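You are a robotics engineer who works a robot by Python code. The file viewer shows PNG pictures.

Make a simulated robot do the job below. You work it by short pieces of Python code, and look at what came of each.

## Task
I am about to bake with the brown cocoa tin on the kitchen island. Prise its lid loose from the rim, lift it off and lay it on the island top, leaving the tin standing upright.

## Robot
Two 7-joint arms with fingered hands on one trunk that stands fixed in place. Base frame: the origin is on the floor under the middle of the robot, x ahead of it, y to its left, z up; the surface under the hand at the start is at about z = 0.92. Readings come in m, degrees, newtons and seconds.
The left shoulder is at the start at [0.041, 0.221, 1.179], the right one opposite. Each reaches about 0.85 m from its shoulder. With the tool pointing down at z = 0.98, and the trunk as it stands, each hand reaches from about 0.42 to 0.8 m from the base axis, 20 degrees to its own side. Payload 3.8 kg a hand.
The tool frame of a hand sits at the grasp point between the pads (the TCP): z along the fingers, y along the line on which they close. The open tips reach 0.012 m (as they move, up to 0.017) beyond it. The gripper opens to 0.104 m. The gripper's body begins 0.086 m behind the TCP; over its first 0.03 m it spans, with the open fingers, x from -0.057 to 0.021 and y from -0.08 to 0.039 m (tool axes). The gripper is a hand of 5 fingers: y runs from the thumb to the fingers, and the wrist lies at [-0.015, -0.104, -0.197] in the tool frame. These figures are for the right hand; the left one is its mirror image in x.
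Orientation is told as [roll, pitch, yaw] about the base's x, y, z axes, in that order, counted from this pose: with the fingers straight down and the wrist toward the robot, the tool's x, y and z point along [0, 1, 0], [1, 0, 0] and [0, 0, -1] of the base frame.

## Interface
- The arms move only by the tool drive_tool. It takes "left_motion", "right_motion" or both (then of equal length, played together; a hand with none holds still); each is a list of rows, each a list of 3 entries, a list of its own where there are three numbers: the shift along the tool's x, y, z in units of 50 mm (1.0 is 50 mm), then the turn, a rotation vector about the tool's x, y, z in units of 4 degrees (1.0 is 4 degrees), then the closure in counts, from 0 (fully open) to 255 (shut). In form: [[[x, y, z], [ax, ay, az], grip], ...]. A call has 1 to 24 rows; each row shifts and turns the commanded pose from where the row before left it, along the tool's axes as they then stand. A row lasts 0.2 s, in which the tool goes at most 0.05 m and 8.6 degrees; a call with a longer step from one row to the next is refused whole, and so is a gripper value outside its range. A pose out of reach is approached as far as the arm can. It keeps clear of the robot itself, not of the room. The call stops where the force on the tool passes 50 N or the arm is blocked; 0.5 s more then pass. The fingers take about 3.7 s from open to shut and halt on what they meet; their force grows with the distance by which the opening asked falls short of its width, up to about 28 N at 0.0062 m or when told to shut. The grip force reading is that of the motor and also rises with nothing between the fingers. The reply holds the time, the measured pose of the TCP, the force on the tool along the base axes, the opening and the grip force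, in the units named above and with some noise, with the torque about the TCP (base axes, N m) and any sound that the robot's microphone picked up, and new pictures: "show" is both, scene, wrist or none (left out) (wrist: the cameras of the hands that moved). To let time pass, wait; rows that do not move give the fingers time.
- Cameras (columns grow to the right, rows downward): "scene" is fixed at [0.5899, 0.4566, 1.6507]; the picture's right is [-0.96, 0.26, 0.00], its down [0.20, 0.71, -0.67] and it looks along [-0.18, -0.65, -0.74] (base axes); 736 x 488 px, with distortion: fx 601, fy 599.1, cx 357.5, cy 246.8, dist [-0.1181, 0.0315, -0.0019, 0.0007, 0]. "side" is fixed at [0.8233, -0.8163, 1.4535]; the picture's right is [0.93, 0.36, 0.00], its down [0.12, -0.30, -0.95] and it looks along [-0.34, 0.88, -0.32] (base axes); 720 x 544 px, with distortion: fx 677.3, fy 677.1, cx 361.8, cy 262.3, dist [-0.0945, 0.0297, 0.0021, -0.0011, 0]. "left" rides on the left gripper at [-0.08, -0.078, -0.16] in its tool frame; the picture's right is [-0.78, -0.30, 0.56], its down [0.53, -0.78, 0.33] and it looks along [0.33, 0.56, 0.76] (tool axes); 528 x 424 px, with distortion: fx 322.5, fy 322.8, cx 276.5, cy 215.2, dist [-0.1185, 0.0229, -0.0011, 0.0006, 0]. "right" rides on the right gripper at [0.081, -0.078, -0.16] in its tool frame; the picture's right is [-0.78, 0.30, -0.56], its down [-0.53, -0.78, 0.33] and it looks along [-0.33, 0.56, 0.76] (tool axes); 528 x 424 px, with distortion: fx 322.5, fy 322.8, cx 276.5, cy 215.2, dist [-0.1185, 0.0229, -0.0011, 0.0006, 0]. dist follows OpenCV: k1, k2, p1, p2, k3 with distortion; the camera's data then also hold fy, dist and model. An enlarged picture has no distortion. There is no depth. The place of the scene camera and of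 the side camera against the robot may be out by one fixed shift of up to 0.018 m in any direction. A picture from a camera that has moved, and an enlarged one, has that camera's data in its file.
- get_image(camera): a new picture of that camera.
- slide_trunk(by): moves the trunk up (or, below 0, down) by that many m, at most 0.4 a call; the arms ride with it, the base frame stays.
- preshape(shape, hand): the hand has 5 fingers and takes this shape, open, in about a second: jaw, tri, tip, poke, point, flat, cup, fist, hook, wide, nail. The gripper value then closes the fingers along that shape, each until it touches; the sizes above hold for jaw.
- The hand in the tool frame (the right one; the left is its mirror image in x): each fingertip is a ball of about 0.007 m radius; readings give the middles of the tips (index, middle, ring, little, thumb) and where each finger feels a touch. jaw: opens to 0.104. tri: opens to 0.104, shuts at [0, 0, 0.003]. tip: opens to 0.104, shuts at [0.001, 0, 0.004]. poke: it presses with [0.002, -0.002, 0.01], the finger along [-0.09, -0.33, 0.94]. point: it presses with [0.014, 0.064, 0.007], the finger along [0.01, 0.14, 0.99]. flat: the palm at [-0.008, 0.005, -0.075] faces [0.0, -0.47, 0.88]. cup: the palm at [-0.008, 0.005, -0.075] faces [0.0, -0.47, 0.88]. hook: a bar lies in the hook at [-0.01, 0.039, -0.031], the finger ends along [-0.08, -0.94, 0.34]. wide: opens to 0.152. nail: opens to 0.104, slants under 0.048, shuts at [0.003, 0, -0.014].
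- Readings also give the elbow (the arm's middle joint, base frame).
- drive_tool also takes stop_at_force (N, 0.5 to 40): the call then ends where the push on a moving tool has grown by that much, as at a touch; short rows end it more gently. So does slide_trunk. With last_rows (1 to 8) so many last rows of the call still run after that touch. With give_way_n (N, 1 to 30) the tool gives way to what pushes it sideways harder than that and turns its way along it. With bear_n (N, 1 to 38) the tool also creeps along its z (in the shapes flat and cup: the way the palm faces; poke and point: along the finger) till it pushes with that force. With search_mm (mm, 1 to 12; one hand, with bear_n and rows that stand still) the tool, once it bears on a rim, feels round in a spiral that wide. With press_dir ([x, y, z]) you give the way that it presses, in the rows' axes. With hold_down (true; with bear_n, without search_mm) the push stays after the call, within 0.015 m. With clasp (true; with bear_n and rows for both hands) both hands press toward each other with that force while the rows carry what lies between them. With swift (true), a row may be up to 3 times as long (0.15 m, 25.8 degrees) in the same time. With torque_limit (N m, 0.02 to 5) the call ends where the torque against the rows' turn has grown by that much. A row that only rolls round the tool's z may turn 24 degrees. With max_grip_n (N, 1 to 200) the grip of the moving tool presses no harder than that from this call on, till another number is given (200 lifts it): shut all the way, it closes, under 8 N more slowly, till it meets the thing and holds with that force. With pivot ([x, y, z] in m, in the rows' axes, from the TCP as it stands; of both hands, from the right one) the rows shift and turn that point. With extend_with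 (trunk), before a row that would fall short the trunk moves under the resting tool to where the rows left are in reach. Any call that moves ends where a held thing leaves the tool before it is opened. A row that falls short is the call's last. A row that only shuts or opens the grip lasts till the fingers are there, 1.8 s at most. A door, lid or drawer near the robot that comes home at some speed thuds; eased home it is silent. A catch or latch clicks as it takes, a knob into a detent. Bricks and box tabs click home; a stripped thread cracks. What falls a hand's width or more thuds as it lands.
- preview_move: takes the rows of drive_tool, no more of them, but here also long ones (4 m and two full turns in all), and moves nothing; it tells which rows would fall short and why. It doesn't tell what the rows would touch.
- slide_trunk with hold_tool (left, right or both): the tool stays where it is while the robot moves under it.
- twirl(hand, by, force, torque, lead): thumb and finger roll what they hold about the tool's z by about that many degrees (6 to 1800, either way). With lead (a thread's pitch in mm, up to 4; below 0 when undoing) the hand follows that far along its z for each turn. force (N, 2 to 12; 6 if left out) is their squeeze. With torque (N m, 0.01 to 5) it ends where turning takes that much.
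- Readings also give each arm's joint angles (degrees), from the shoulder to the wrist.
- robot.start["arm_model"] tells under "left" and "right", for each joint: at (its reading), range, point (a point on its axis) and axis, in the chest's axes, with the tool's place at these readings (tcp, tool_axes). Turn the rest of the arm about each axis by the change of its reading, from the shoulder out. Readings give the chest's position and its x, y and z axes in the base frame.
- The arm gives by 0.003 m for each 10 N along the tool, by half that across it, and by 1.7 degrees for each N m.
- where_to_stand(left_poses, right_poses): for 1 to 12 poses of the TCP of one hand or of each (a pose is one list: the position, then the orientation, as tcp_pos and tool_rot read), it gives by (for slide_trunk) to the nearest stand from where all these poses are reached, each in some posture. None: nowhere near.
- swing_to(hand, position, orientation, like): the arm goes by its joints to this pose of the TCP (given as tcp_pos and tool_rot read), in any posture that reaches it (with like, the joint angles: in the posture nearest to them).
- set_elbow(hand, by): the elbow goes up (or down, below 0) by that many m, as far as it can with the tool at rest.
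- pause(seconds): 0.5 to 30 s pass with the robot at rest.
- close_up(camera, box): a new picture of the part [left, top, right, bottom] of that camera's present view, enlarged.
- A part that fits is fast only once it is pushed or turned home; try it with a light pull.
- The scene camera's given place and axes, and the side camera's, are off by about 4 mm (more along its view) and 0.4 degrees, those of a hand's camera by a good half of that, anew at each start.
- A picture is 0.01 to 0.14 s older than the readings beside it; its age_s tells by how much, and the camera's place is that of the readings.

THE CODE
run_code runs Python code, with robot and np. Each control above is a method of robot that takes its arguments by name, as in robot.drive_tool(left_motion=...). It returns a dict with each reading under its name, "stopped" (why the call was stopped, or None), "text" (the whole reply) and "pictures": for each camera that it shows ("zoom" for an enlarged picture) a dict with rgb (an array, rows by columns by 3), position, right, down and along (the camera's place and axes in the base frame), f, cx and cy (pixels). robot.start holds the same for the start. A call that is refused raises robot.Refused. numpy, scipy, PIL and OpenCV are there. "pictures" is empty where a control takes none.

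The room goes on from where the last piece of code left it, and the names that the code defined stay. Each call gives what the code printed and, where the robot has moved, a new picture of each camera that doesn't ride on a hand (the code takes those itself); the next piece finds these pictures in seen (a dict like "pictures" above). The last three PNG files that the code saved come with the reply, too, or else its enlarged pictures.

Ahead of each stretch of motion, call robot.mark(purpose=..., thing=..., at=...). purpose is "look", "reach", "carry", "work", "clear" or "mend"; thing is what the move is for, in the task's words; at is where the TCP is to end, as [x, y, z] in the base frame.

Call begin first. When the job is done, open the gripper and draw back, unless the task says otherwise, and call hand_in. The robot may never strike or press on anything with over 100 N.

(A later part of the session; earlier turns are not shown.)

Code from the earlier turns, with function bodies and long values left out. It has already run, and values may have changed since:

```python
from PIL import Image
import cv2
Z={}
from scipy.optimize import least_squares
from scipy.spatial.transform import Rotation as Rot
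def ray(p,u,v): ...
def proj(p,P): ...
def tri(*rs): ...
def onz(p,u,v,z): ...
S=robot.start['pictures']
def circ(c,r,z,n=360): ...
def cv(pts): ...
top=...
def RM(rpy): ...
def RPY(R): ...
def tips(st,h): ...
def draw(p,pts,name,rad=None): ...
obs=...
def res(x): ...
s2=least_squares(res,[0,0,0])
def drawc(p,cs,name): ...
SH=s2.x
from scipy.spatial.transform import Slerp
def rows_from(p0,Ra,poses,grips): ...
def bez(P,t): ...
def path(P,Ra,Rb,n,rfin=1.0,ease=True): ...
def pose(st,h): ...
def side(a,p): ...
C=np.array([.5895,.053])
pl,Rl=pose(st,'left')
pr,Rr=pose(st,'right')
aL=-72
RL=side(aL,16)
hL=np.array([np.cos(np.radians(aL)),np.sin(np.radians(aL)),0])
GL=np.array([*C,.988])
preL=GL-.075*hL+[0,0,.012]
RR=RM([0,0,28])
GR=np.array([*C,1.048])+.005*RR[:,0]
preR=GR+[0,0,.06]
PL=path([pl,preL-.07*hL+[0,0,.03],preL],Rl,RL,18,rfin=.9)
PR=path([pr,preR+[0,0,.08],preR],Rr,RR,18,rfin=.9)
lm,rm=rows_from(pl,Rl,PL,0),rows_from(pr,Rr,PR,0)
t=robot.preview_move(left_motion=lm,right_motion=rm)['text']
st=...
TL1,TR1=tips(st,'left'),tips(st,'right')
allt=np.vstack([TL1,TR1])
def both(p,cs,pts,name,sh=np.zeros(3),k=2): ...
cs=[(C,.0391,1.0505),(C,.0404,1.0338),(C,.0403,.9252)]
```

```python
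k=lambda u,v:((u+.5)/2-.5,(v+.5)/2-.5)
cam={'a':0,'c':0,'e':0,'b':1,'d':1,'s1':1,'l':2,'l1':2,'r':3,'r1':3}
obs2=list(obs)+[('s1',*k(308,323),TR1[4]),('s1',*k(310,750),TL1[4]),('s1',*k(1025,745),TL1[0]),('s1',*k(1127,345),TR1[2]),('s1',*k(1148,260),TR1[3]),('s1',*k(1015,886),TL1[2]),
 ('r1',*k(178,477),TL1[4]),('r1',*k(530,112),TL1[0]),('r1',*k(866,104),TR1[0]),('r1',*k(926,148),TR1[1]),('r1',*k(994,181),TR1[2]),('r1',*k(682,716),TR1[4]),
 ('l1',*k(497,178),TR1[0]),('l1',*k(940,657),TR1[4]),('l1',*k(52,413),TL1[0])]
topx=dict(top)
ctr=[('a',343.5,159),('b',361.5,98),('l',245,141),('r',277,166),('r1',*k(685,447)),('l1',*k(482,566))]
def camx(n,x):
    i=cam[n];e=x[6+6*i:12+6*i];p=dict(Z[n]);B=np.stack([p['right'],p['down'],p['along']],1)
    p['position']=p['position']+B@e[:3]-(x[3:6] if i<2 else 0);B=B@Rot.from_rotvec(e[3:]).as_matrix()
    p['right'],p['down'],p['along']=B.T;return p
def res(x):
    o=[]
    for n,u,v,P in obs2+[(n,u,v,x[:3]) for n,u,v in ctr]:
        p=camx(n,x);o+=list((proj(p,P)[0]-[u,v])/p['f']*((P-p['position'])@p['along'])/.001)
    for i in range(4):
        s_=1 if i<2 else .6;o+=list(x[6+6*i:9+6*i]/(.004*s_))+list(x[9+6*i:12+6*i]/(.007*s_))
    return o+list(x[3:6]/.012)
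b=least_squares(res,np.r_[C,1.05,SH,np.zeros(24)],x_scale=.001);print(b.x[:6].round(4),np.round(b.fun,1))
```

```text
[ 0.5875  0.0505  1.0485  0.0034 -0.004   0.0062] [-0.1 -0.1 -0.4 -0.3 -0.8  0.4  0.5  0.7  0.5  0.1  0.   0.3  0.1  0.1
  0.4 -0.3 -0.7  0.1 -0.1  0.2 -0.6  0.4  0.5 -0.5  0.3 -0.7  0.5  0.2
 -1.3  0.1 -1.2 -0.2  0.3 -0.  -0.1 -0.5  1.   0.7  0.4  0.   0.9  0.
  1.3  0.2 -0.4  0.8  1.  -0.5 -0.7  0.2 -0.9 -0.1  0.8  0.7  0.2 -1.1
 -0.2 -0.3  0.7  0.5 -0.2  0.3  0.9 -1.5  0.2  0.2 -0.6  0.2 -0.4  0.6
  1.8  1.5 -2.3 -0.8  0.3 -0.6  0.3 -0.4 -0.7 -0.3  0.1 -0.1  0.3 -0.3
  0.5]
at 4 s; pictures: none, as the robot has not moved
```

```python
C=np.array([.5875,.0507]);GL=np.array([*C,.986])
robot.mark(purpose='reach',thing='brown cocoa tin',at=list(map(float,GL)))
P=path([preL,GL-.035*hL+[0,0,.002],GL],RL,RL,8)+[(GL,RL)]
st=robot.drive_tool(left_motion=rows_from(preL,RL,P,[0]*6+[10,25,255]),show='wrist');print(st['text'])
print(tips(st,'left'))
Image.fromarray(st['pictures']['left']['rgb']).save('left.png')
p=robot.close_up(camera='right',box=[60,170,330,400])['pictures']['zoom'];Z['r2']=p;both(p,cs,[],'zr2.png')
p=robot.close_up(camera='side',box=[370,305,490,425])['pictures']['zoom'];Z['b2']=p;Image.fromarray(p['rgb']).save('zb2.png')
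```

```text
time: 6.8
left_tcp_pos: [0.5896, 0.05, 0.9888]
left_tool_rot: [-73.9, 0.3, 18.2]
left_force: [1.7, 0.2, -0.1]
left_wrist_torque: [-0.03, 0.01, -0.02]
left_gripper_width: 0.0913
left_gripper_force: 10.7
left_shape: jaw
left_fingertips: [[-0.0057, 0.0491, 0.006], [0.0112, 0.0517, 0.0042], [0.0274, 0.0498, -0.0004], [0.043, 0.0504, -0.0165], [0.0007, -0.0437, 0.0041]]
left_touch: [[-0.0065, 0.0368, -0.0119], -, -, -, [-0.0002, -0.0384, 0.0048]]
left_joint angles: [25.2, 29.8, -25.3, 106.8, 40.2, -32.0, 76.8]
left_elbow: [0.1513, 0.3561, 0.9437]
right_tcp_pos: [0.5872, 0.0583, 1.1086]
right_tool_rot: [-0.2, -0.1, 28.0]
right_force: [-0.6, -0.4, 0.3]
right_wrist_torque: [0.0, 0.03, -0.01]
right_gripper_width: 0.1034
right_gripper_force: 0.1
right_shape: jaw
right_fingertips: [[0.0063, 0.0583, 0.0028], [-0.0105, 0.0593, 0.0041], [-0.0283, 0.059, -0.0002], [-0.0429, 0.0567, -0.0191], [-0.0003, -0.0595, 0.0016]]
right_joint angles: [98.8, 14.1, -72.1, 76.3, -112.4, 77.5, -146.9]
right_elbow: [0.33, -0.2628, 1.2039]
left joints allow a turn about the tool's z of: [340.0, -150.0]
trunk travel left (down, up): [-0.255, 0.201]
chest position: [0.0008, 0.0008, 1.1838]
chest axes: [[0.9943, 0.0, -0.1068], [0.0, 1.0, -0.0001], [0.1068, 0.0001, 0.9943]]
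[[0.63855617 0.05836377 0.99235542]
 [0.63894383 0.06524514 0.97660402]
 [0.63428428 0.07309457 0.96232519]
 [0.62861935 0.09206912 0.9517988 ]
 [0.54924751 0.03279048 0.9872193 ]]
at 7 s; pictures: scene, side, left.png, zr2.png, zb2.png
```

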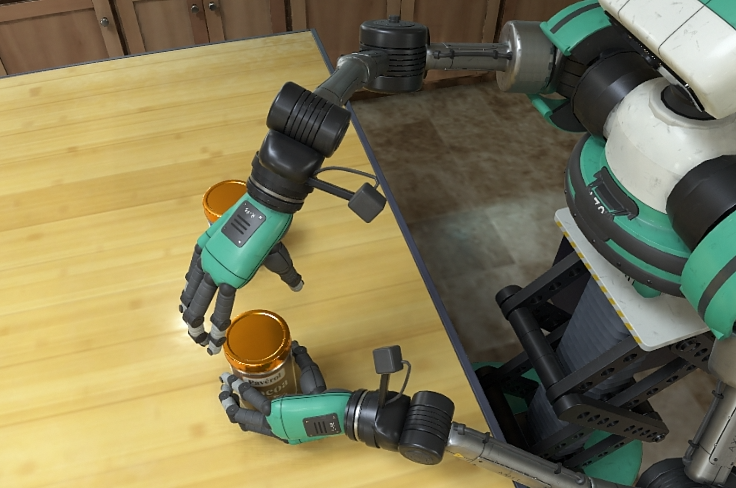

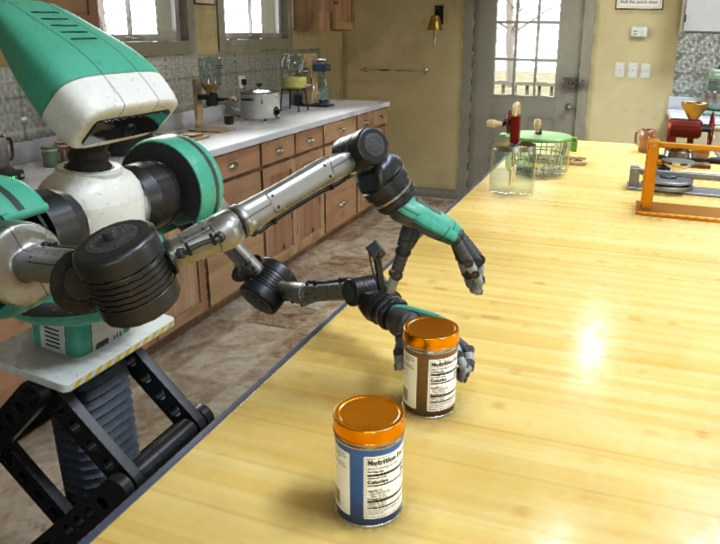

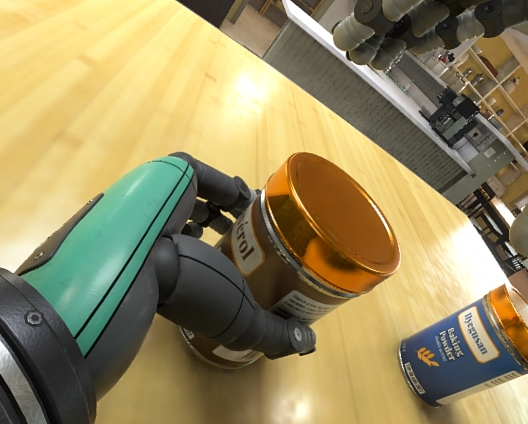

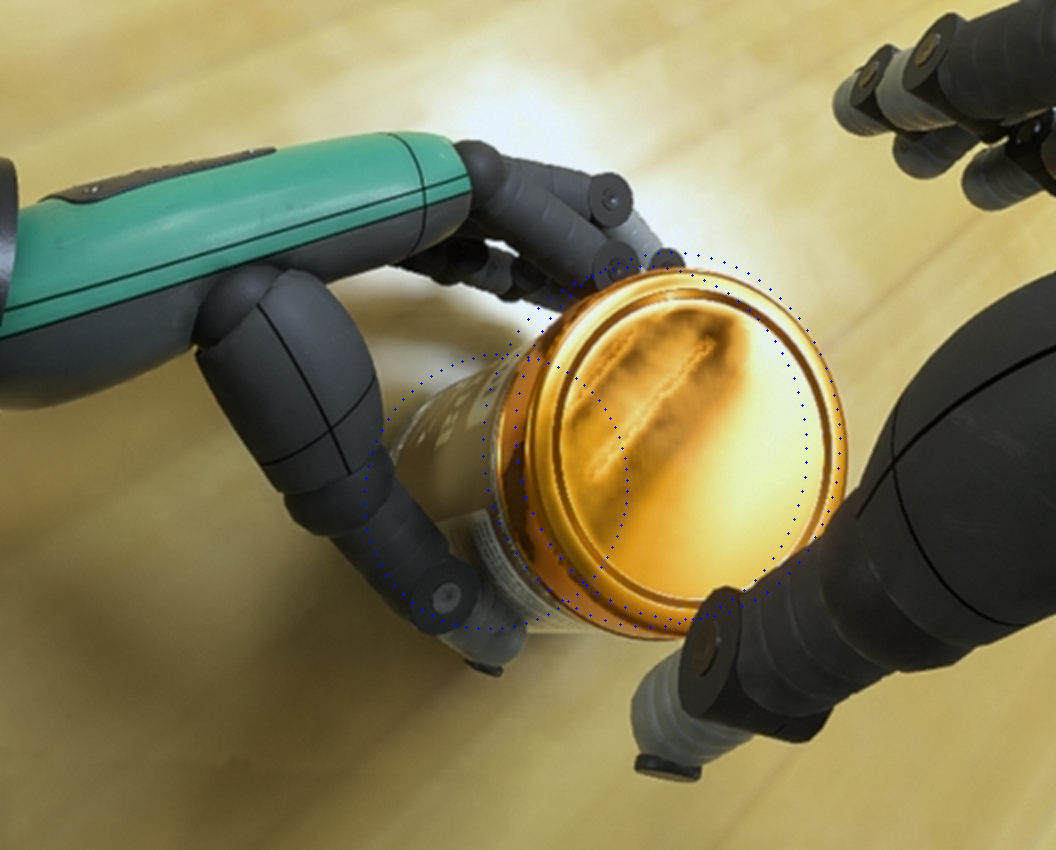

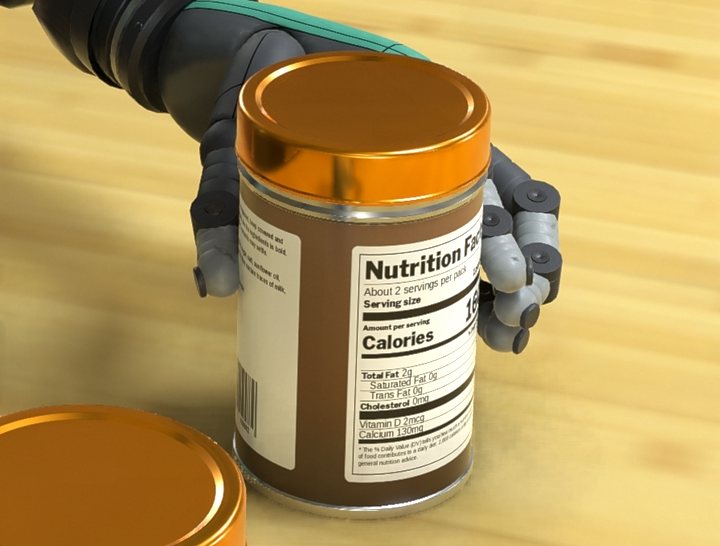

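```python
r=robot.get_image(camera='left');print(r['text']);print(r.keys())
p=robot.close_up(camera='scene',box=[195,295,355,445])['pictures']['zoom'];Z['a2']=p;Image.fromarray(p['rgb']).save('za2.png')
```

```text
taken
dict_keys(['stopped', 'text', 'taken', 'pictures'])
at 7 s; pictures: za2.png
```

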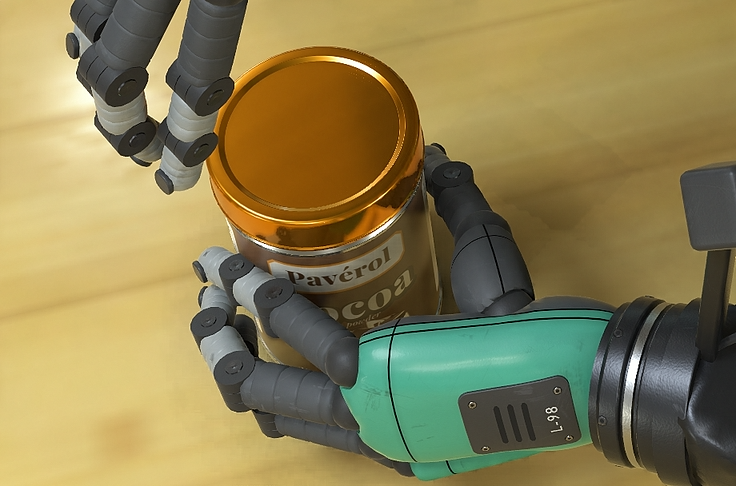

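```python
C=np.array([.5882,.0494]);GR=np.array([*C,1.0452])+.003*RR[:,0]-.001*RR[:,1]
robot.mark(purpose='reach',thing='lid of the cocoa tin',at=list(map(float,GR)))
P=path([preR,GR+[0,0,.025],GR],RR,RR,7)
st=robot.drive_tool(right_motion=rows_from(preR,RR,P,[0]*5+[8,20]),show='wrist');print(st['text'])
print(tips(st,'right'))
Image.fromarray(st['pictures']['right']['rgb']).save('right.png')
p=robot.close_up(camera='left',box=[200,90,480,350])['pictures']['zoom'];Image.fromarray(p['rgb']).save('zl3.png')
p=robot.close_up(camera='side',box=[370,305,490,425])['pictures']['zoom'];Z['b3']=p;Image.fromarray(p['rgb']).save('zb3.png')
```

```text
time: 9.5
left_tcp_pos: [0.5896, 0.0498, 0.9884]
left_tool_rot: [-73.9, 0.0, 18.1]
left_force: [0.2, -0.2, -0.7]
left_wrist_torque: [0.04, 0.0, -0.06]
left_gripper_width: 0.0704
left_gripper_force: 27.8
left_shape: jaw
left_fingertips: [[-0.0068, 0.0458, 0.0038], [0.0113, 0.0459, 0.0041], [0.0272, 0.0449, 0.0001], [0.042, 0.0439, -0.0132], [0.0001, -0.0392, 0.0048]]
left_touch: [[-0.0063, 0.0409, 0.0018], [0.0118, 0.0411, 0.0028], [0.0266, 0.0413, 0.002], -, [-0.0001, -0.0353, 0.0043]]
left_joint angles: [25.3, 29.8, -25.4, 106.8, 40.2, -32.1, 76.8]
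left_elbow: [0.1528, 0.3534, 0.9448]
right_tcp_pos: [0.5866, 0.0523, 1.0453]
right_tool_rot: [-0.2, 0.0, 28.0]
right_force: [-0.2, -0.4, 0.3]
right_wrist_torque: [0.03, 0.03, -0.03]
right_gripper_width: 0.0964
right_gripper_force: 0.1
right_shape: jaw
right_fingertips: [[0.0057, 0.0547, 0.0038], [-0.011, 0.0551, 0.0042], [-0.0267, 0.0563, 0.0007], [-0.0429, 0.0542, -0.0184], [0.0, -0.0557, 0.003]]
right_joint angles: [93.2, 17.4, -75.5, 81.1, -116.3, 72.4, -144.3]
right_elbow: [0.3259, -0.2823, 1.1725]
right joints allow a turn about the tool's z of: [90.0, -20.0]
trunk travel left (down, up): [-0.255, 0.201]
chest position: [0.001, 0.0008, 1.1838]
chest axes: [[0.9943, 0.0, -0.107], [0.0, 1.0, -0.0001], [0.107, 0.0001, 0.9943]]
[[0.63222749 0.08300115 1.04148013]
 [0.64042145 0.06844257 1.04113842]
 [0.64884591 0.05515453 1.0446932 ]
 [0.65456581 0.03992385 1.06384964]
 [0.53742474 0.02614119 1.04230002]]
at 9 s; pictures: scene, side, right.png, zl3.png, zb3.png
```

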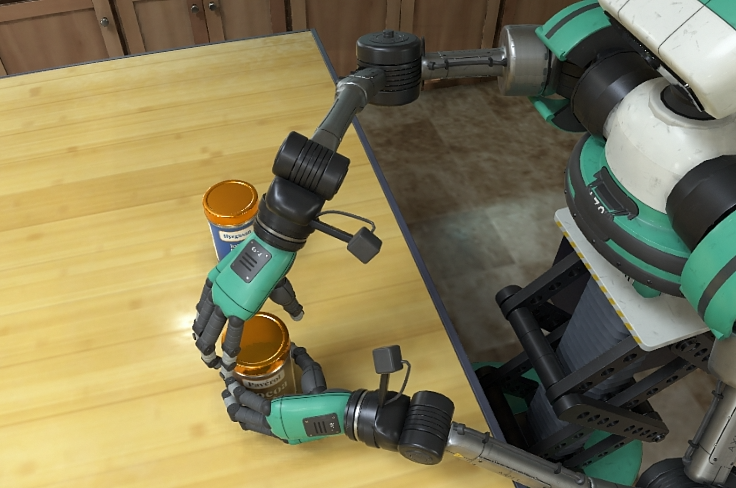

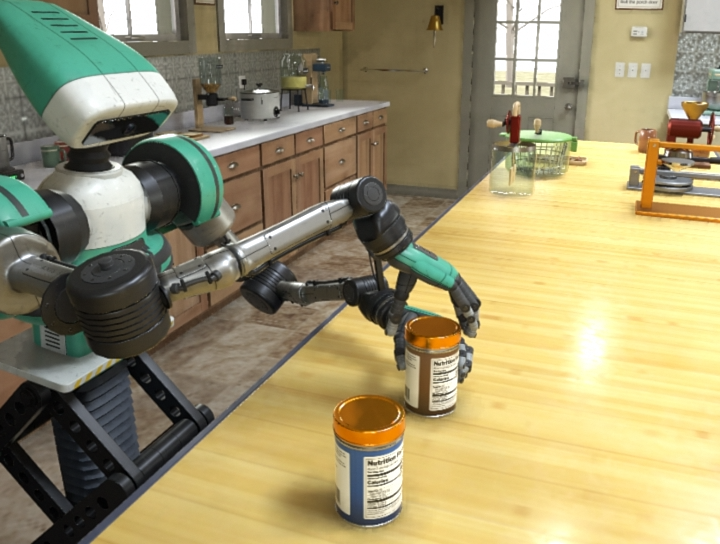

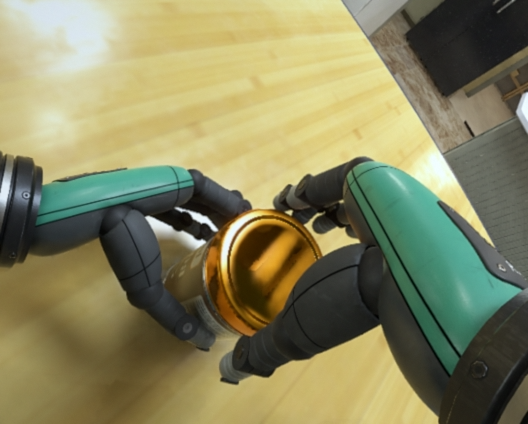

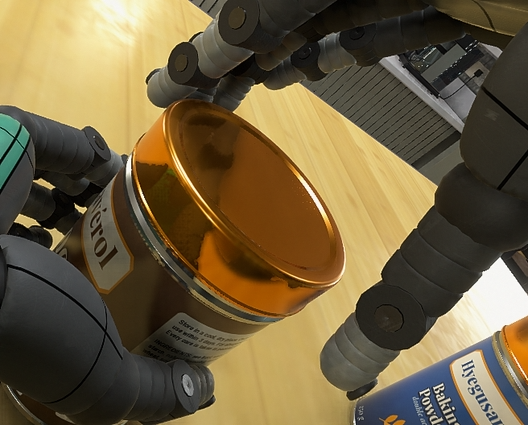

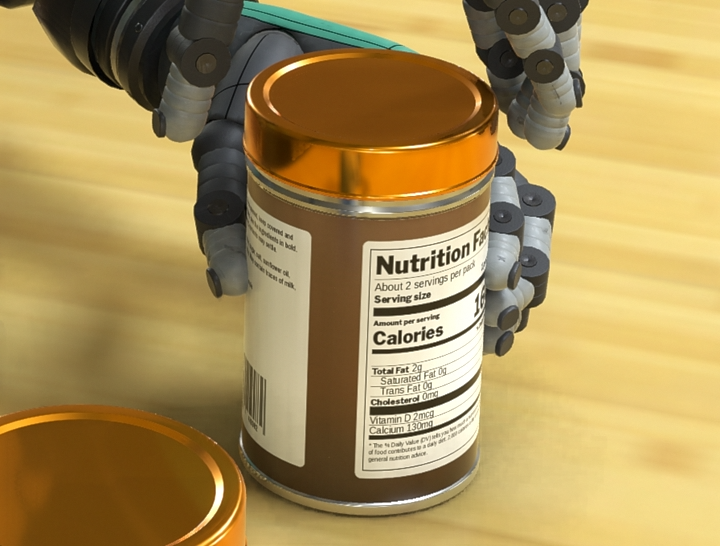

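```python
GR2=GR+.002*RR[:,1]+[0,0,-.001]
robot.mark(purpose='reach',thing='lid of the cocoa tin',at=list(map(float,GR2)))
st=robot.drive_tool(right_motion=rows_from(GR,RR,[(GR2,RR)]*5,[35,255,255,255,255]),show='wrist');print(st['text'])
print(tips(st,'right'))
Image.fromarray(st['pictures']['right']['rgb']).save('right.png')
def look():
    p=robot.close_up(camera='left',box=[200,90,480,350])['pictures']['zoom'];Image.fromarray(p['rgb']).save('zl3.png')
    p=robot.close_up(camera='side',box=[370,305,490,425])['pictures']['zoom'];Image.fromarray(p['rgb']).save('zb3.png')
look()
```

```text
time: 11.2
left_tcp_pos: [0.59, 0.05, 0.9885]
left_tool_rot: [-73.9, 0.1, 18.2]
left_force: [0.5, 0.2, 0.0]
left_mean force: [1.3, 0.11, -0.23]
left_wrist_torque: [0.06, 0.05, 0.0]
left_gripper_width: 0.0704
left_gripper_force: 28.4
left_shape: jaw
left_fingertips: [[-0.0068, 0.0458, 0.0038], [0.0113, 0.0459, 0.0041], [0.0282, 0.0446, -0.0003], [0.042, 0.0439, -0.0132], [0.0001, -0.0392, 0.0048]]
left_touch: [[-0.0059, 0.0407, 0.0023], [0.0109, 0.0419, 0.003], [0.0268, 0.0408, 0.0017], -, [0.0, -0.036, 0.0044]]
left_joint angles: [25.3, 29.7, -25.3, 106.8, 40.1, -32.2, 76.9]
left_elbow: [0.1528, 0.3583, 0.9447]
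right_tcp_pos: [0.5874, 0.0538, 1.0451]
right_tool_rot: [-0.2, 0.1, 27.9]
right_force: [-1.0, -1.2, 0.7]
right_mean force: [-1.06, -0.41, 0.01]
right_wrist_torque: [-0.03, 0.06, -0.07]
right_gripper_width: 0.089
right_gripper_force: 28.0
right_shape: jaw
right_fingertips: [[0.0057, 0.0491, 0.0044], [-0.0109, 0.0503, 0.0048], [-0.0274, 0.0469, -0.0002], [-0.0432, 0.0482, -0.0154], [0.0022, -0.0423, 0.0045]]
right_touch: [[0.0067, 0.0454, 0.0009], [-0.0104, 0.0459, 0.0039], -, -, [-0.0011, -0.0385, 0.0037]]
right_joint angles: [93.2, 16.9, -75.6, 80.5, -116.3, 72.4, -144.5]
right_elbow: [0.3259, -0.2796, 1.1746]
right joints allow a turn about the tool's z of: [90.0, -20.0]
trunk travel left (down, up): [-0.255, 0.201]
chest position: [0.0011, 0.0008, 1.1838]
chest axes: [[0.9943, 0.0, -0.1071], [0.0, 1.0, 0.0], [0.1071, 0.0, 0.9943]]
[[0.62812601 0.08179557 1.04059444]
 [0.63695424 0.06768515 1.04025029]
 [0.64166987 0.0515317  1.04531379]
 [0.65021072 0.03823595 1.06056655]
 [0.54898773 0.03593331 1.04066618]]
at 11 s; pictures: scene, side, right.png, zl3.png, zb3.png
```

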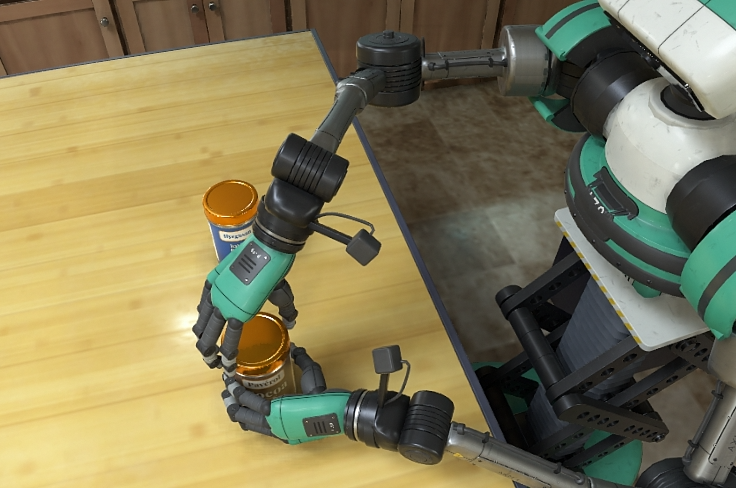

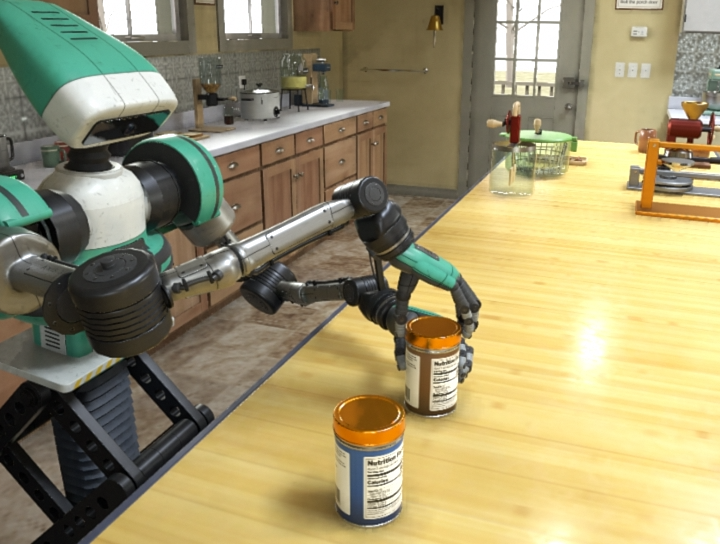

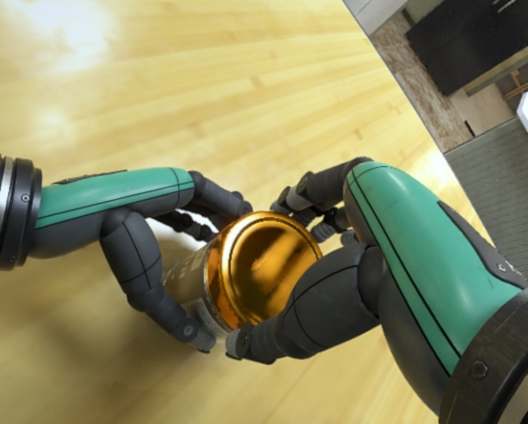

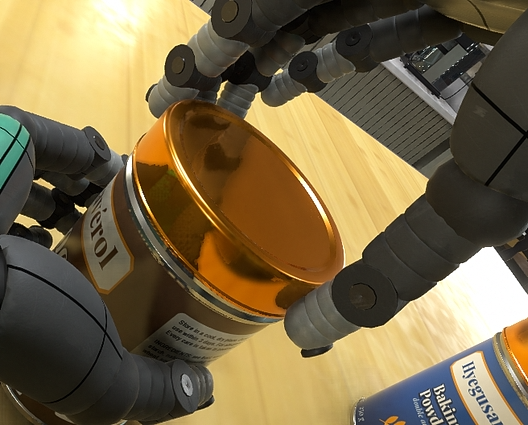

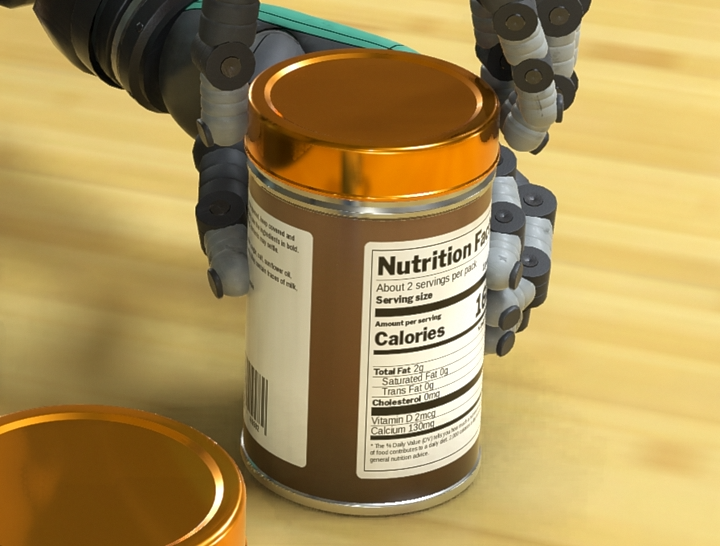

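```python
def tilt(d): return RR@Rot.from_euler('x',d,degrees=True).as_matrix()
P=[(GR2,RR)]*2+[(GR2+[0,0,.008*i/8],tilt(2.5*i/8)) for i in range(1,9)]
robot.mark(purpose='work',thing='lid of the cocoa tin',at=list(map(float,P[-1][0])))
st=robot.drive_tool(right_motion=rows_from(GR2,RR,P,255));print(st['text'])
cur=P[-1]
look()
```

```text
time: 13.6
left_tcp_pos: [0.59, 0.0505, 0.9866]
left_tool_rot: [-74.0, 0.2, 18.1]
left_force: [-1.3, 1.0, -0.5]
left_wrist_torque: [-0.02, 0.12, 0.06]
left_gripper_width: 0.0704
left_gripper_force: 28.0
left_shape: jaw
left_fingertips: [[-0.0068, 0.0458, 0.0038], [0.0097, 0.0458, 0.0045], [0.0267, 0.0453, -0.0012], [0.042, 0.0439, -0.0132], [0.0001, -0.0392, 0.0048]]
left_touch: [[-0.006, 0.0417, 0.0023], [0.0116, 0.0414, 0.0031], [0.026, 0.0404, 0.0014], -, [0.0006, -0.0364, 0.0044]]
left_joint angles: [25.2, 29.7, -25.4, 106.7, 40.2, -31.9, 76.8]
left_elbow: [0.1528, 0.3583, 0.9447]
right_tcp_pos: [0.5881, 0.0547, 1.053]
right_tool_rot: [0.0, 2.3, 27.9]
right_force: [0.8, -0.6, -1.2]
right_wrist_torque: [0.01, 0.04, -0.01]
right_gripper_width: 0.0891
right_gripper_force: 27.9
right_shape: jaw
right_fingertips: [[0.0057, 0.0491, 0.0044], [-0.0109, 0.0503, 0.0048], [-0.0285, 0.0462, -0.0002], [-0.0432, 0.0482, -0.0154], [0.0001, -0.0439, 0.0051]]
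right_touch: [[0.0056, 0.0446, 0.002], [-0.0097, 0.0465, 0.0039], [-0.0249, 0.0422, -0.0004], -, [-0.0014, -0.0391, 0.0027]]
right_joint angles: [94.5, 15.2, -75.1, 77.4, -113.9, 74.5, -146.4]
right_elbow: [0.33, -0.2679, 1.1808]
right joints allow a turn about the tool's z of: [90.0, -20.0]
trunk travel left (down, up): [-0.255, 0.201]
chest position: [0.0009, 0.0008, 1.1838]
chest axes: [[0.9943, 0.0, -0.1069], [0.0, 1.0, 0.0], [0.1069, 0.0, 0.9943]]
heard: pop
at 14 s; pictures: scene, side, zl3.png, zb3.png
```

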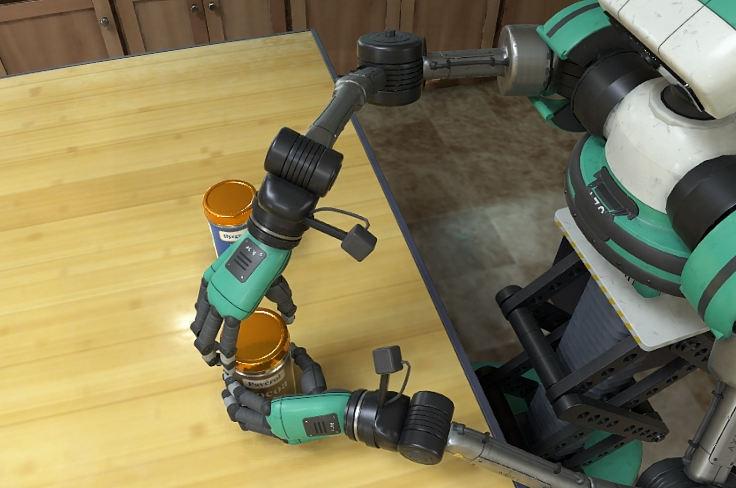

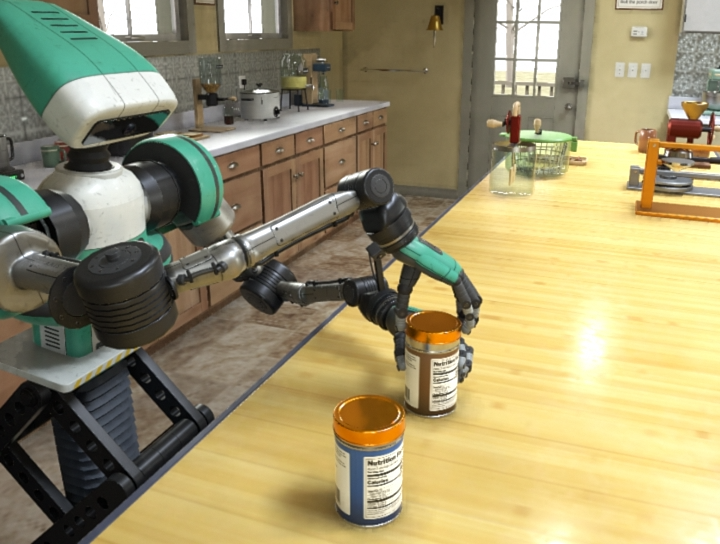

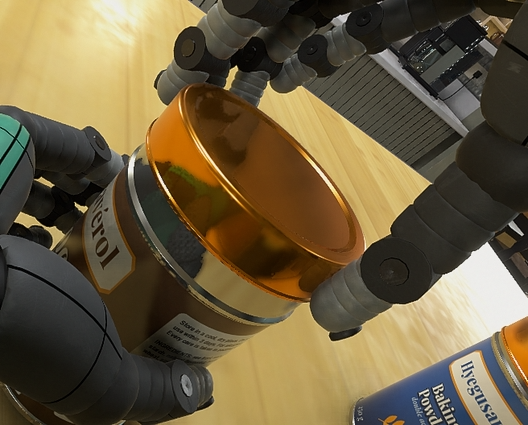

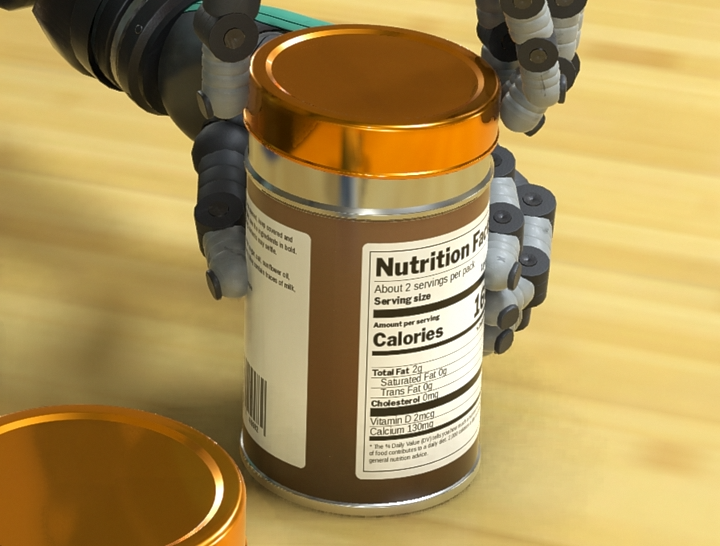

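```python
T=np.array([.50,-.07,.950]);RT=RM([0,0,20])
up=GR2+[0,0,.032]
P=path([cur[0],up],cur[1],RR,4,ease=False)+path([up,up+[0,0,.035],[T[0],T[1],1.13],[T[0],T[1],1.04],T],RR,RT,16)
for q,_ in P: print(q.round(3),np.linalg.norm(q[:2]-GR2[:2]).round(3))
rm=rows_from(*cur,P,255)
t=robot.preview_move(right_motion=rm)['text'];print(t)
ok=all(q[2]>1.072 for q,_ in P[4:] if np.linalg.norm(q[:2]-GR2[:2])<.115)
if t.startswith('every row') and ok:
    robot.mark(purpose='carry',thing='lid of the cocoa tin',at=[.50,-.07,.937])
    st=robot.drive_tool(right_motion=rm,show='wrist');print(st['text']);cur=P[-1]
    Image.fromarray(st['pictures']['right']['rgb']).save('right.png')
    p=robot.close_up(camera='side',box=[270,310,490,470])['pictures']['zoom'];Image.fromarray(p['rgb']).save('zb3.png')
    p=robot.close_up(camera='scene',box=[200,240,400,400])['pictures']['zoom'];Image.fromarray(p['rgb']).save('za3.png')
```

```text
[0.588 0.053 1.058] 0.0
[0.588 0.053 1.064] 0.0
[0.588 0.053 1.07 ] 0.0
[0.588 0.053 1.076] 0.0
[0.587 0.052 1.081] 0.001
[0.584 0.048 1.087] 0.006
[0.579 0.041 1.093] 0.015
[0.571 0.03  1.098] 0.028
[0.561 0.016 1.101] 0.045
[ 0.55  -0.     1.101] 0.065
[ 0.538 -0.016  1.097] 0.085
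[ 0.527 -0.032  1.088] 0.104
[ 0.518 -0.045  1.076] 0.12
[ 0.511 -0.055  1.059] 0.132
[ 0.506 -0.062  1.04 ] 0.141
[ 0.502 -0.067  1.02 ] 0.146
[ 0.501 -0.069  0.999] 0.149
[ 0.5  -0.07  0.98] 0.15
[ 0.5   -0.07   0.963] 0.151
[ 0.5  -0.07  0.95] 0.151
every row is in reach
right fingertips at the last pose, as now bent (base frame): [[0.544, -0.046, 0.946], [0.551, -0.062, 0.947], [0.553, -0.079, 0.951], [0.56, -0.093, 0.966], [0.46, -0.084, 0.946]]
time: 18.1
left_tcp_pos: [0.5901, 0.0506, 0.9864]
left_tool_rot: [-73.9, 0.1, 18.1]
left_force: [0.7, -0.3, -2.0]
left_wrist_torque: [0.03, 0.03, -0.01]
left_gripper_width: 0.0704
left_gripper_force: 28.5
left_shape: jaw
left_fingertips: [[-0.0068, 0.0458, 0.0038], [0.0107, 0.0461, 0.0042], [0.0267, 0.0453, -0.0012], [0.042, 0.0439, -0.0132], [0.0001, -0.0392, 0.0048]]
left_touch: [[-0.0062, 0.0405, 0.0017], [0.0114, 0.0413, 0.0029], [0.0266, 0.0405, 0.0009], -, [0.0003, -0.0356, 0.0044]]
left_joint angles: [25.7, 30.7, -26.2, 106.8, 39.9, -31.3, 78.0]
left_elbow: [0.1506, 0.3575, 0.9472]
right_tcp_pos: [0.5012, -0.0691, 0.9508]
right_tool_rot: [0.0, 0.2, 20.3]
right_force: [0.2, -0.5, 0.3]
right_wrist_torque: [-0.01, 0.01, 0.03]
right_gripper_width: 0.089
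right_gripper_force: 27.2
right_shape: jaw
right_fingertips: [[0.0057, 0.0491, 0.0044], [-0.0109, 0.0503, 0.0048], [-0.0272, 0.0461, 0.0004], [-0.0432, 0.0482, -0.0154], [0.0005, -0.0437, 0.0053]]
right_touch: [[0.0058, 0.0446, 0.0018], [-0.0104, 0.0458, 0.0045], [-0.0241, 0.0412, 0.0002], -, [-0.0004, -0.0386, 0.0028]]
right_joint angles: [80.0, 46.0, -77.7, 115.7, -127.9, 70.9, -128.7]
right_elbow: [0.2555, -0.4101, 1.1241]
right joints allow a turn about the tool's z of: [320.0, -30.0]
trunk travel left (down, up): [-0.255, 0.201]
chest position: [0.0017, 0.0011, 1.1839]
chest axes: [[0.9942, 0.0, -0.1077], [0.0, 1.0, 0.0], [0.1077, 0.0, 0.9942]]
at 18 s; pictures: scene, side, right.png, zb3.png, za3.png
```

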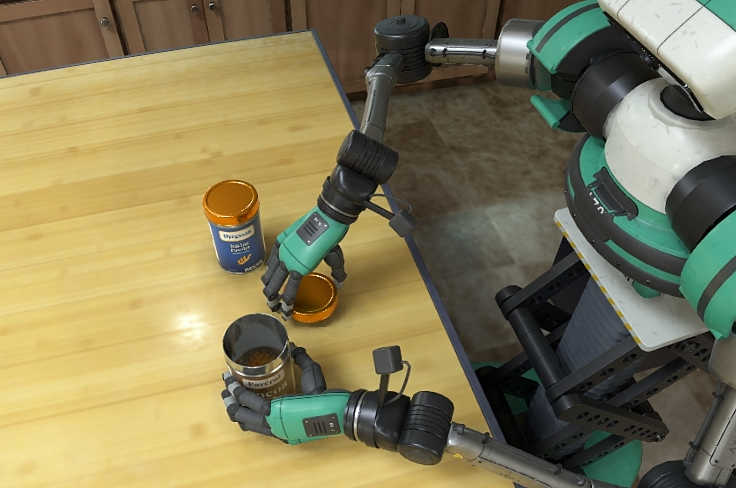

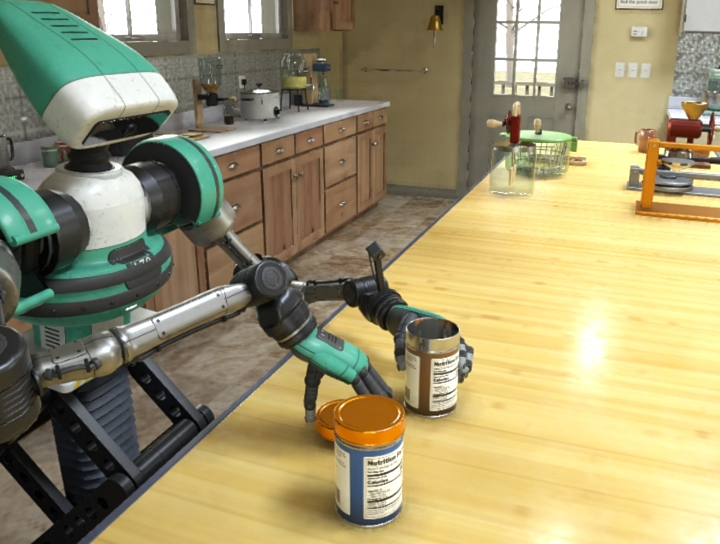

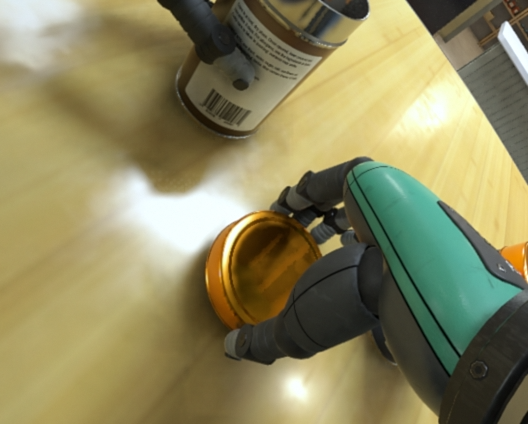

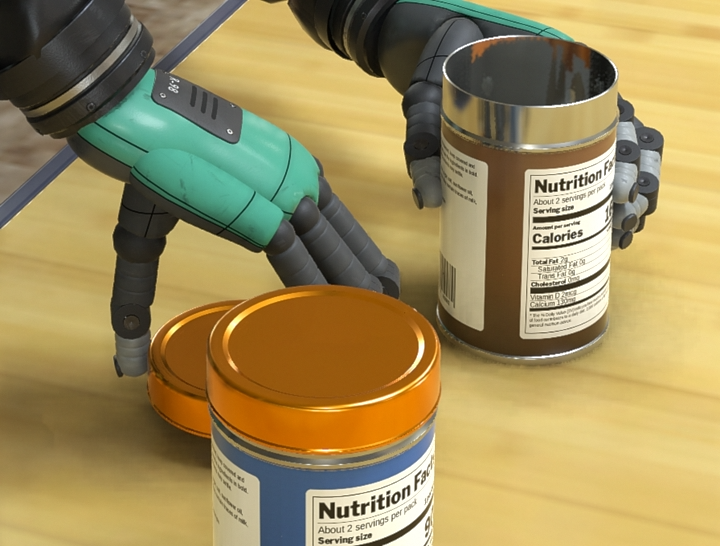

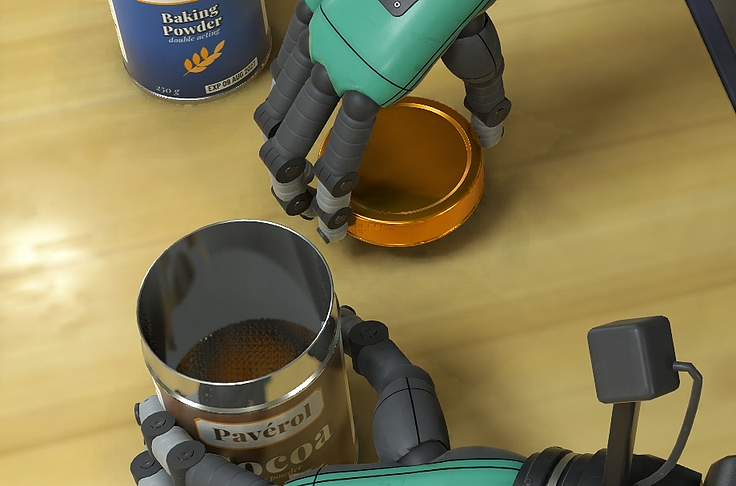

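```python
robot.mark(purpose='carry',thing='lid of the cocoa tin',at=[.50,-.07,.936])
rm=[[[0,0,d/.05],[0,0,0],255] for d in [.004,.003,.002,.002]+[.0015]*7]
st=robot.drive_tool(right_motion=rm,stop_at_force=3,show='wrist');print(st['text'])
Image.fromarray(st['pictures']['right']['rgb']).save('right.png')
p=robot.close_up(camera='side',box=[270,310,490,470])['pictures']['zoom'];Image.fromarray(p['rgb']).save('zb3.png')
p=robot.close_up(camera='scene',box=[200,240,400,400])['pictures']['zoom'];Image.fromarray(p['rgb']).save('za3.png')
```

```text
time: 20.7
left_tcp_pos: [0.5898, 0.0507, 0.9865]
left_tool_rot: [-73.9, 0.1, 18.1]
left_force: [-0.8, -0.7, -2.8]
left_wrist_torque: [0.04, 0.03, 0.02]
left_gripper_width: 0.0704
left_gripper_force: 28.0
left_shape: jaw
left_fingertips: [[-0.0068, 0.0458, 0.0038], [0.0107, 0.0461, 0.0042], [0.0267, 0.0453, -0.0012], [0.042, 0.0439, -0.0132], [0.0001, -0.0392, 0.0048]]
left_touch: [[-0.0058, 0.0411, 0.0027], [0.0115, 0.0409, 0.0035], [0.0271, 0.0393, 0.0005], -, [-0.0013, -0.0357, 0.0042]]
left_joint angles: [25.7, 30.7, -26.2, 106.8, 39.8, -31.3, 78.0]
left_elbow: [0.1506, 0.3575, 0.9472]
right_tcp_pos: [0.5009, -0.069, 0.9337]
right_tool_rot: [-0.1, 0.1, 20.3]
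right_force: [-0.4, -0.5, 1.7]
right_wrist_torque: [0.01, -0.04, -0.02]
right_gripper_width: 0.089
right_gripper_force: 27.9
right_shape: jaw
right_fingertips: [[0.006, 0.048, 0.0052], [-0.0109, 0.0503, 0.0048], [-0.0272, 0.0461, 0.0004], [-0.0432, 0.0482, -0.0154], [0.0, -0.0433, 0.0054]]
right_touch: [[0.0063, 0.0442, 0.0011], [-0.0104, 0.0461, 0.0039], [-0.0239, 0.0425, -0.0001], -, [-0.0016, -0.0386, 0.003]]
right_joint angles: [78.4, 46.0, -78.8, 115.1, -130.1, 69.2, -128.3]
right_elbow: [0.2537, -0.412, 1.1176]
right joints allow a turn about the tool's z of: [320.0, -30.0]
trunk travel left (down, up): [-0.255, 0.201]
chest position: [0.0014, 0.0011, 1.1839]
chest axes: [[0.9942, 0.0, -0.1074], [0.0, 1.0, 0.0], [0.1074, 0.0, 0.9942]]
stopped in row 11 (right hand): the force on the tool changed by as much as was asked; the commanded pose now lies on the row's line, as far along as the tool got
at 21 s; pictures: scene, side, right.png, zb3.png, za3.png
```

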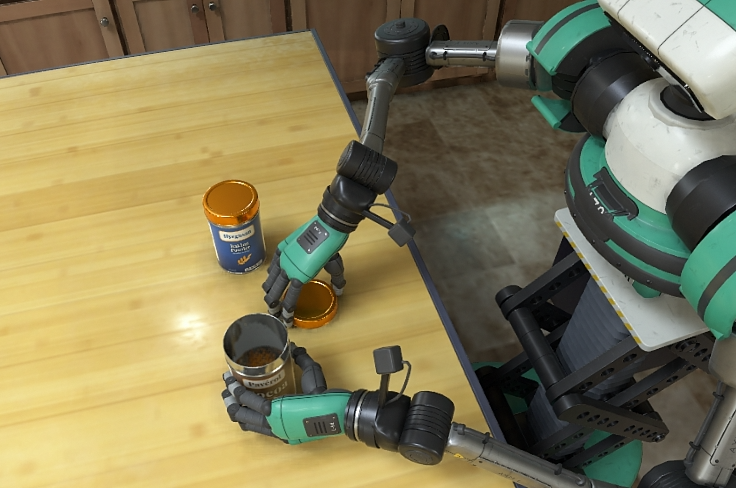

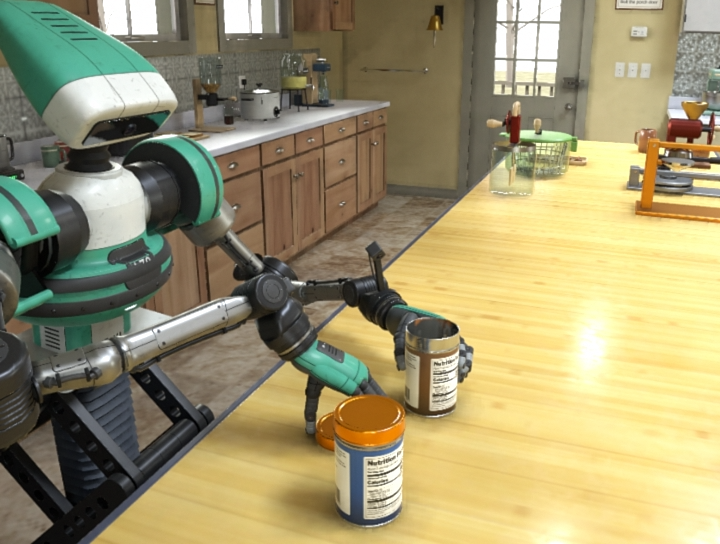

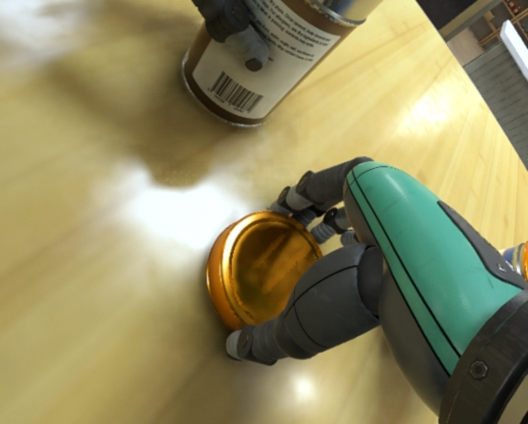

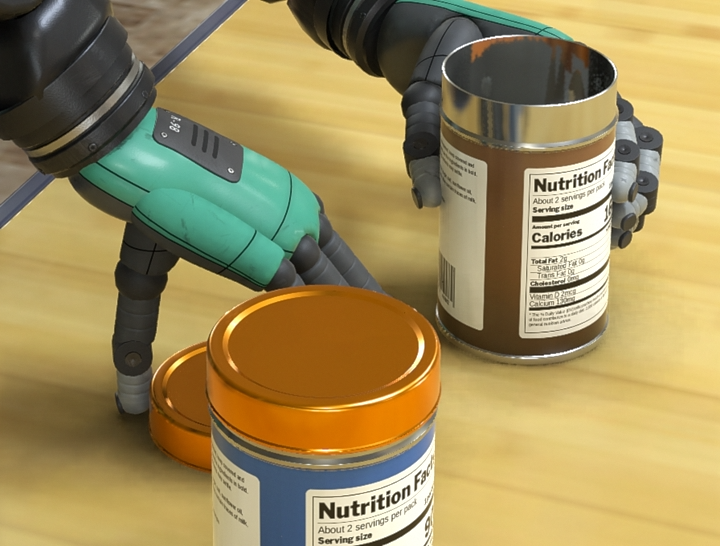

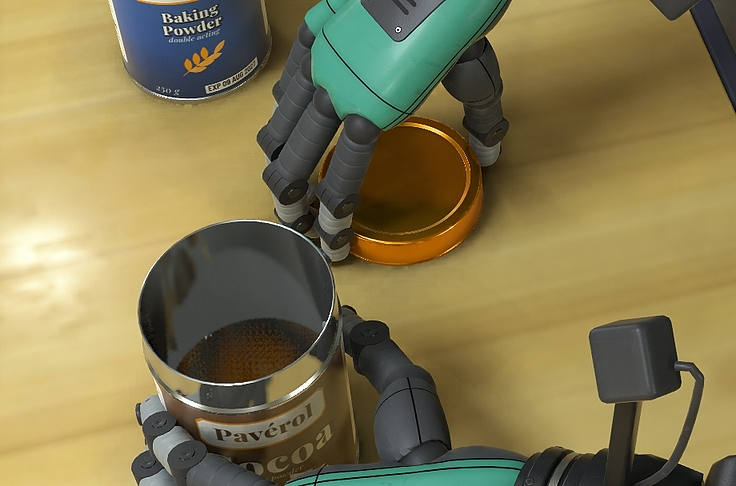

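```python
pr,Rr=pose(st,'right')
eR=np.array([.47,-.10,1.10]);eL=GL-.14*hL+[0,0,.07]
robot.mark(purpose='clear',thing='lid and brown cocoa tin',at=list(map(float,eR)))
o=[[[0,0,0],[0,0,0],0]]*2
st=robot.drive_tool(left_motion=o,right_motion=o);print(st['text'])
if st['left_gripper_width']>.099 and st['right_gripper_width']>.099:
    lm=rows_from(GL,RL,path([GL,GL-.09*hL+[0,0,.005],eL],RL,RL,12),0)
    rm=rows_from(pr,Rr,path([pr,pr+[0,0,.09],eR],Rr,Rr,12),0)
    t=robot.preview_move(left_motion=lm,right_motion=rm)['text'];print(t)
    if t.startswith('every row'):
        st=robot.drive_tool(left_motion=lm,right_motion=rm,show='wrist');print(st['text'])
        Image.fromarray(st['pictures']['left']['rgb']).save('left.png')
p=robot.close_up(camera='side',box=[270,310,490,470])['pictures']['zoom'];Image.fromarray(p['rgb']).save('zb3.png')
p=robot.close_up(camera='scene',box=[180,250,400,425])['pictures']['zoom'];Image.fromarray(p['rgb']).save('za3.png')
```

```text
time: 22.5
left_tcp_pos: [0.5898, 0.0507, 0.9865]
left_tool_rot: [-73.9, 0.0, 18.1]
left_force: [-0.4, -1.0, 0.3]
left_mean force: [0.27, 0.1, -0.93]
left_wrist_torque: [-0.02, 0.01, -0.02]
left_gripper_width: 0.1032
left_gripper_force: 0.1
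left_shape: jaw
left_fingertips: [[-0.0058, 0.0565, 0.0027], [0.0104, 0.0592, 0.0038], [0.0277, 0.0598, 0.0001], [0.0426, 0.0569, -0.0182], [-0.0004, -0.0597, 0.0019]]
left_joint angles: [25.6, 30.7, -26.2, 106.7, 39.9, -31.1, 78.0]
left_elbow: [0.1506, 0.3575, 0.9472]
right_tcp_pos: [0.5004, -0.0698, 0.9338]
right_tool_rot: [0.0, 0.1, 20.3]
right_force: [0.1, -0.1, -0.6]
right_mean force: [-0.17, 0.05, 0.45]
right_wrist_torque: [-0.02, 0.02, 0.0]
right_gripper_width: 0.1018
right_gripper_force: 0.1
right_shape: jaw
right_fingertips: [[0.0069, 0.0585, 0.0028], [-0.0112, 0.0586, 0.0039], [-0.0286, 0.0603, 0.0004], [-0.0431, 0.0562, -0.0187], [0.0004, -0.0583, 0.0022]]
right_joint angles: [78.3, 46.0, -78.8, 115.2, -130.1, 69.2, -128.2]
right_elbow: [0.2537, -0.412, 1.1176]
left joints allow a turn about the tool's z of: [340.0, -150.0]
right joints allow a turn about the tool's z of: [320.0, -30.0]
trunk travel left (down, up): [-0.255, 0.201]
chest position: [0.0013, 0.0011, 1.1839]
chest axes: [[0.9942, 0.0, -0.1073], [0.0, 1.0, 0.0], [0.1073, 0.0, 0.9942]]
every row is in reach
left fingertips at the last pose, as now bent (base frame): [[0.601, 0.197, 1.063], [0.602, 0.201, 1.046], [0.601, 0.21, 1.031], [0.591, 0.23, 1.022], [0.489, 0.163, 1.057]]
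right fingertips at the last pose, as now bent (base frame): [[0.521, -0.074, 1.097], [0.528, -0.09, 1.096], [0.534, -0.106, 1.1], [0.537, -0.121, 1.119], [0.413, -0.12, 1.097]]
time: 25.4
left_tcp_pos: [0.5463, 0.1826, 1.0569]
left_tool_rot: [-73.9, 0.0, 18.1]
left_force: [0.1, -0.2, 1.1]
left_wrist_torque: [-0.01, 0.02, 0.0]
left_gripper_width: 0.1032
left_gripper_force: 0.1
left_shape: jaw
left_fingertips: [[-0.0058, 0.0565, 0.0027], [0.0104, 0.0592, 0.0038], [0.0277, 0.0598, 0.0001], [0.0426, 0.0569, -0.0182], [-0.0004, -0.0597, 0.0019]]
left_joint angles: [15.7, 61.4, -11.7, 117.5, 72.6, -24.9, 71.8]
left_elbow: [0.0924, 0.4775, 1.042]
right_tcp_pos: [0.4683, -0.0994, 1.0983]
right_tool_rot: [-0.1, -0.1, 20.2]
right_force: [-0.1, -0.3, 0.6]
right_wrist_torque: [-0.02, -0.03, -0.03]
right_gripper_width: 0.1018
right_gripper_force: 0.1
right_shape: jaw
right_fingertips: [[0.0069, 0.0585, 0.0028], [-0.0112, 0.0586, 0.0039], [-0.0286, 0.0603, 0.0004], [-0.0431, 0.0562, -0.0187], [0.0004, -0.0583, 0.0022]]
right_joint angles: [92.8, 50.8, -65.5, 120.4, -108.3, 85.0, -133.2]
right_elbow: [0.2459, -0.4316, 1.1805]
left joints allow a turn about the tool's z of: [10.0, -140.0]
right joints allow a turn about the tool's z of: [330.0, -30.0]
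trunk travel left (down, up): [-0.255, 0.201]
chest position: [0.0005, 0.0003, 1.1842]
chest axes: [[0.9943, 0.0, -0.1066], [0.0, 1.0, -0.0001], [0.1066, 0.0001, 0.9943]]
at 25 s; pictures: scene, side, left.png, zb3.png, za3.png
```

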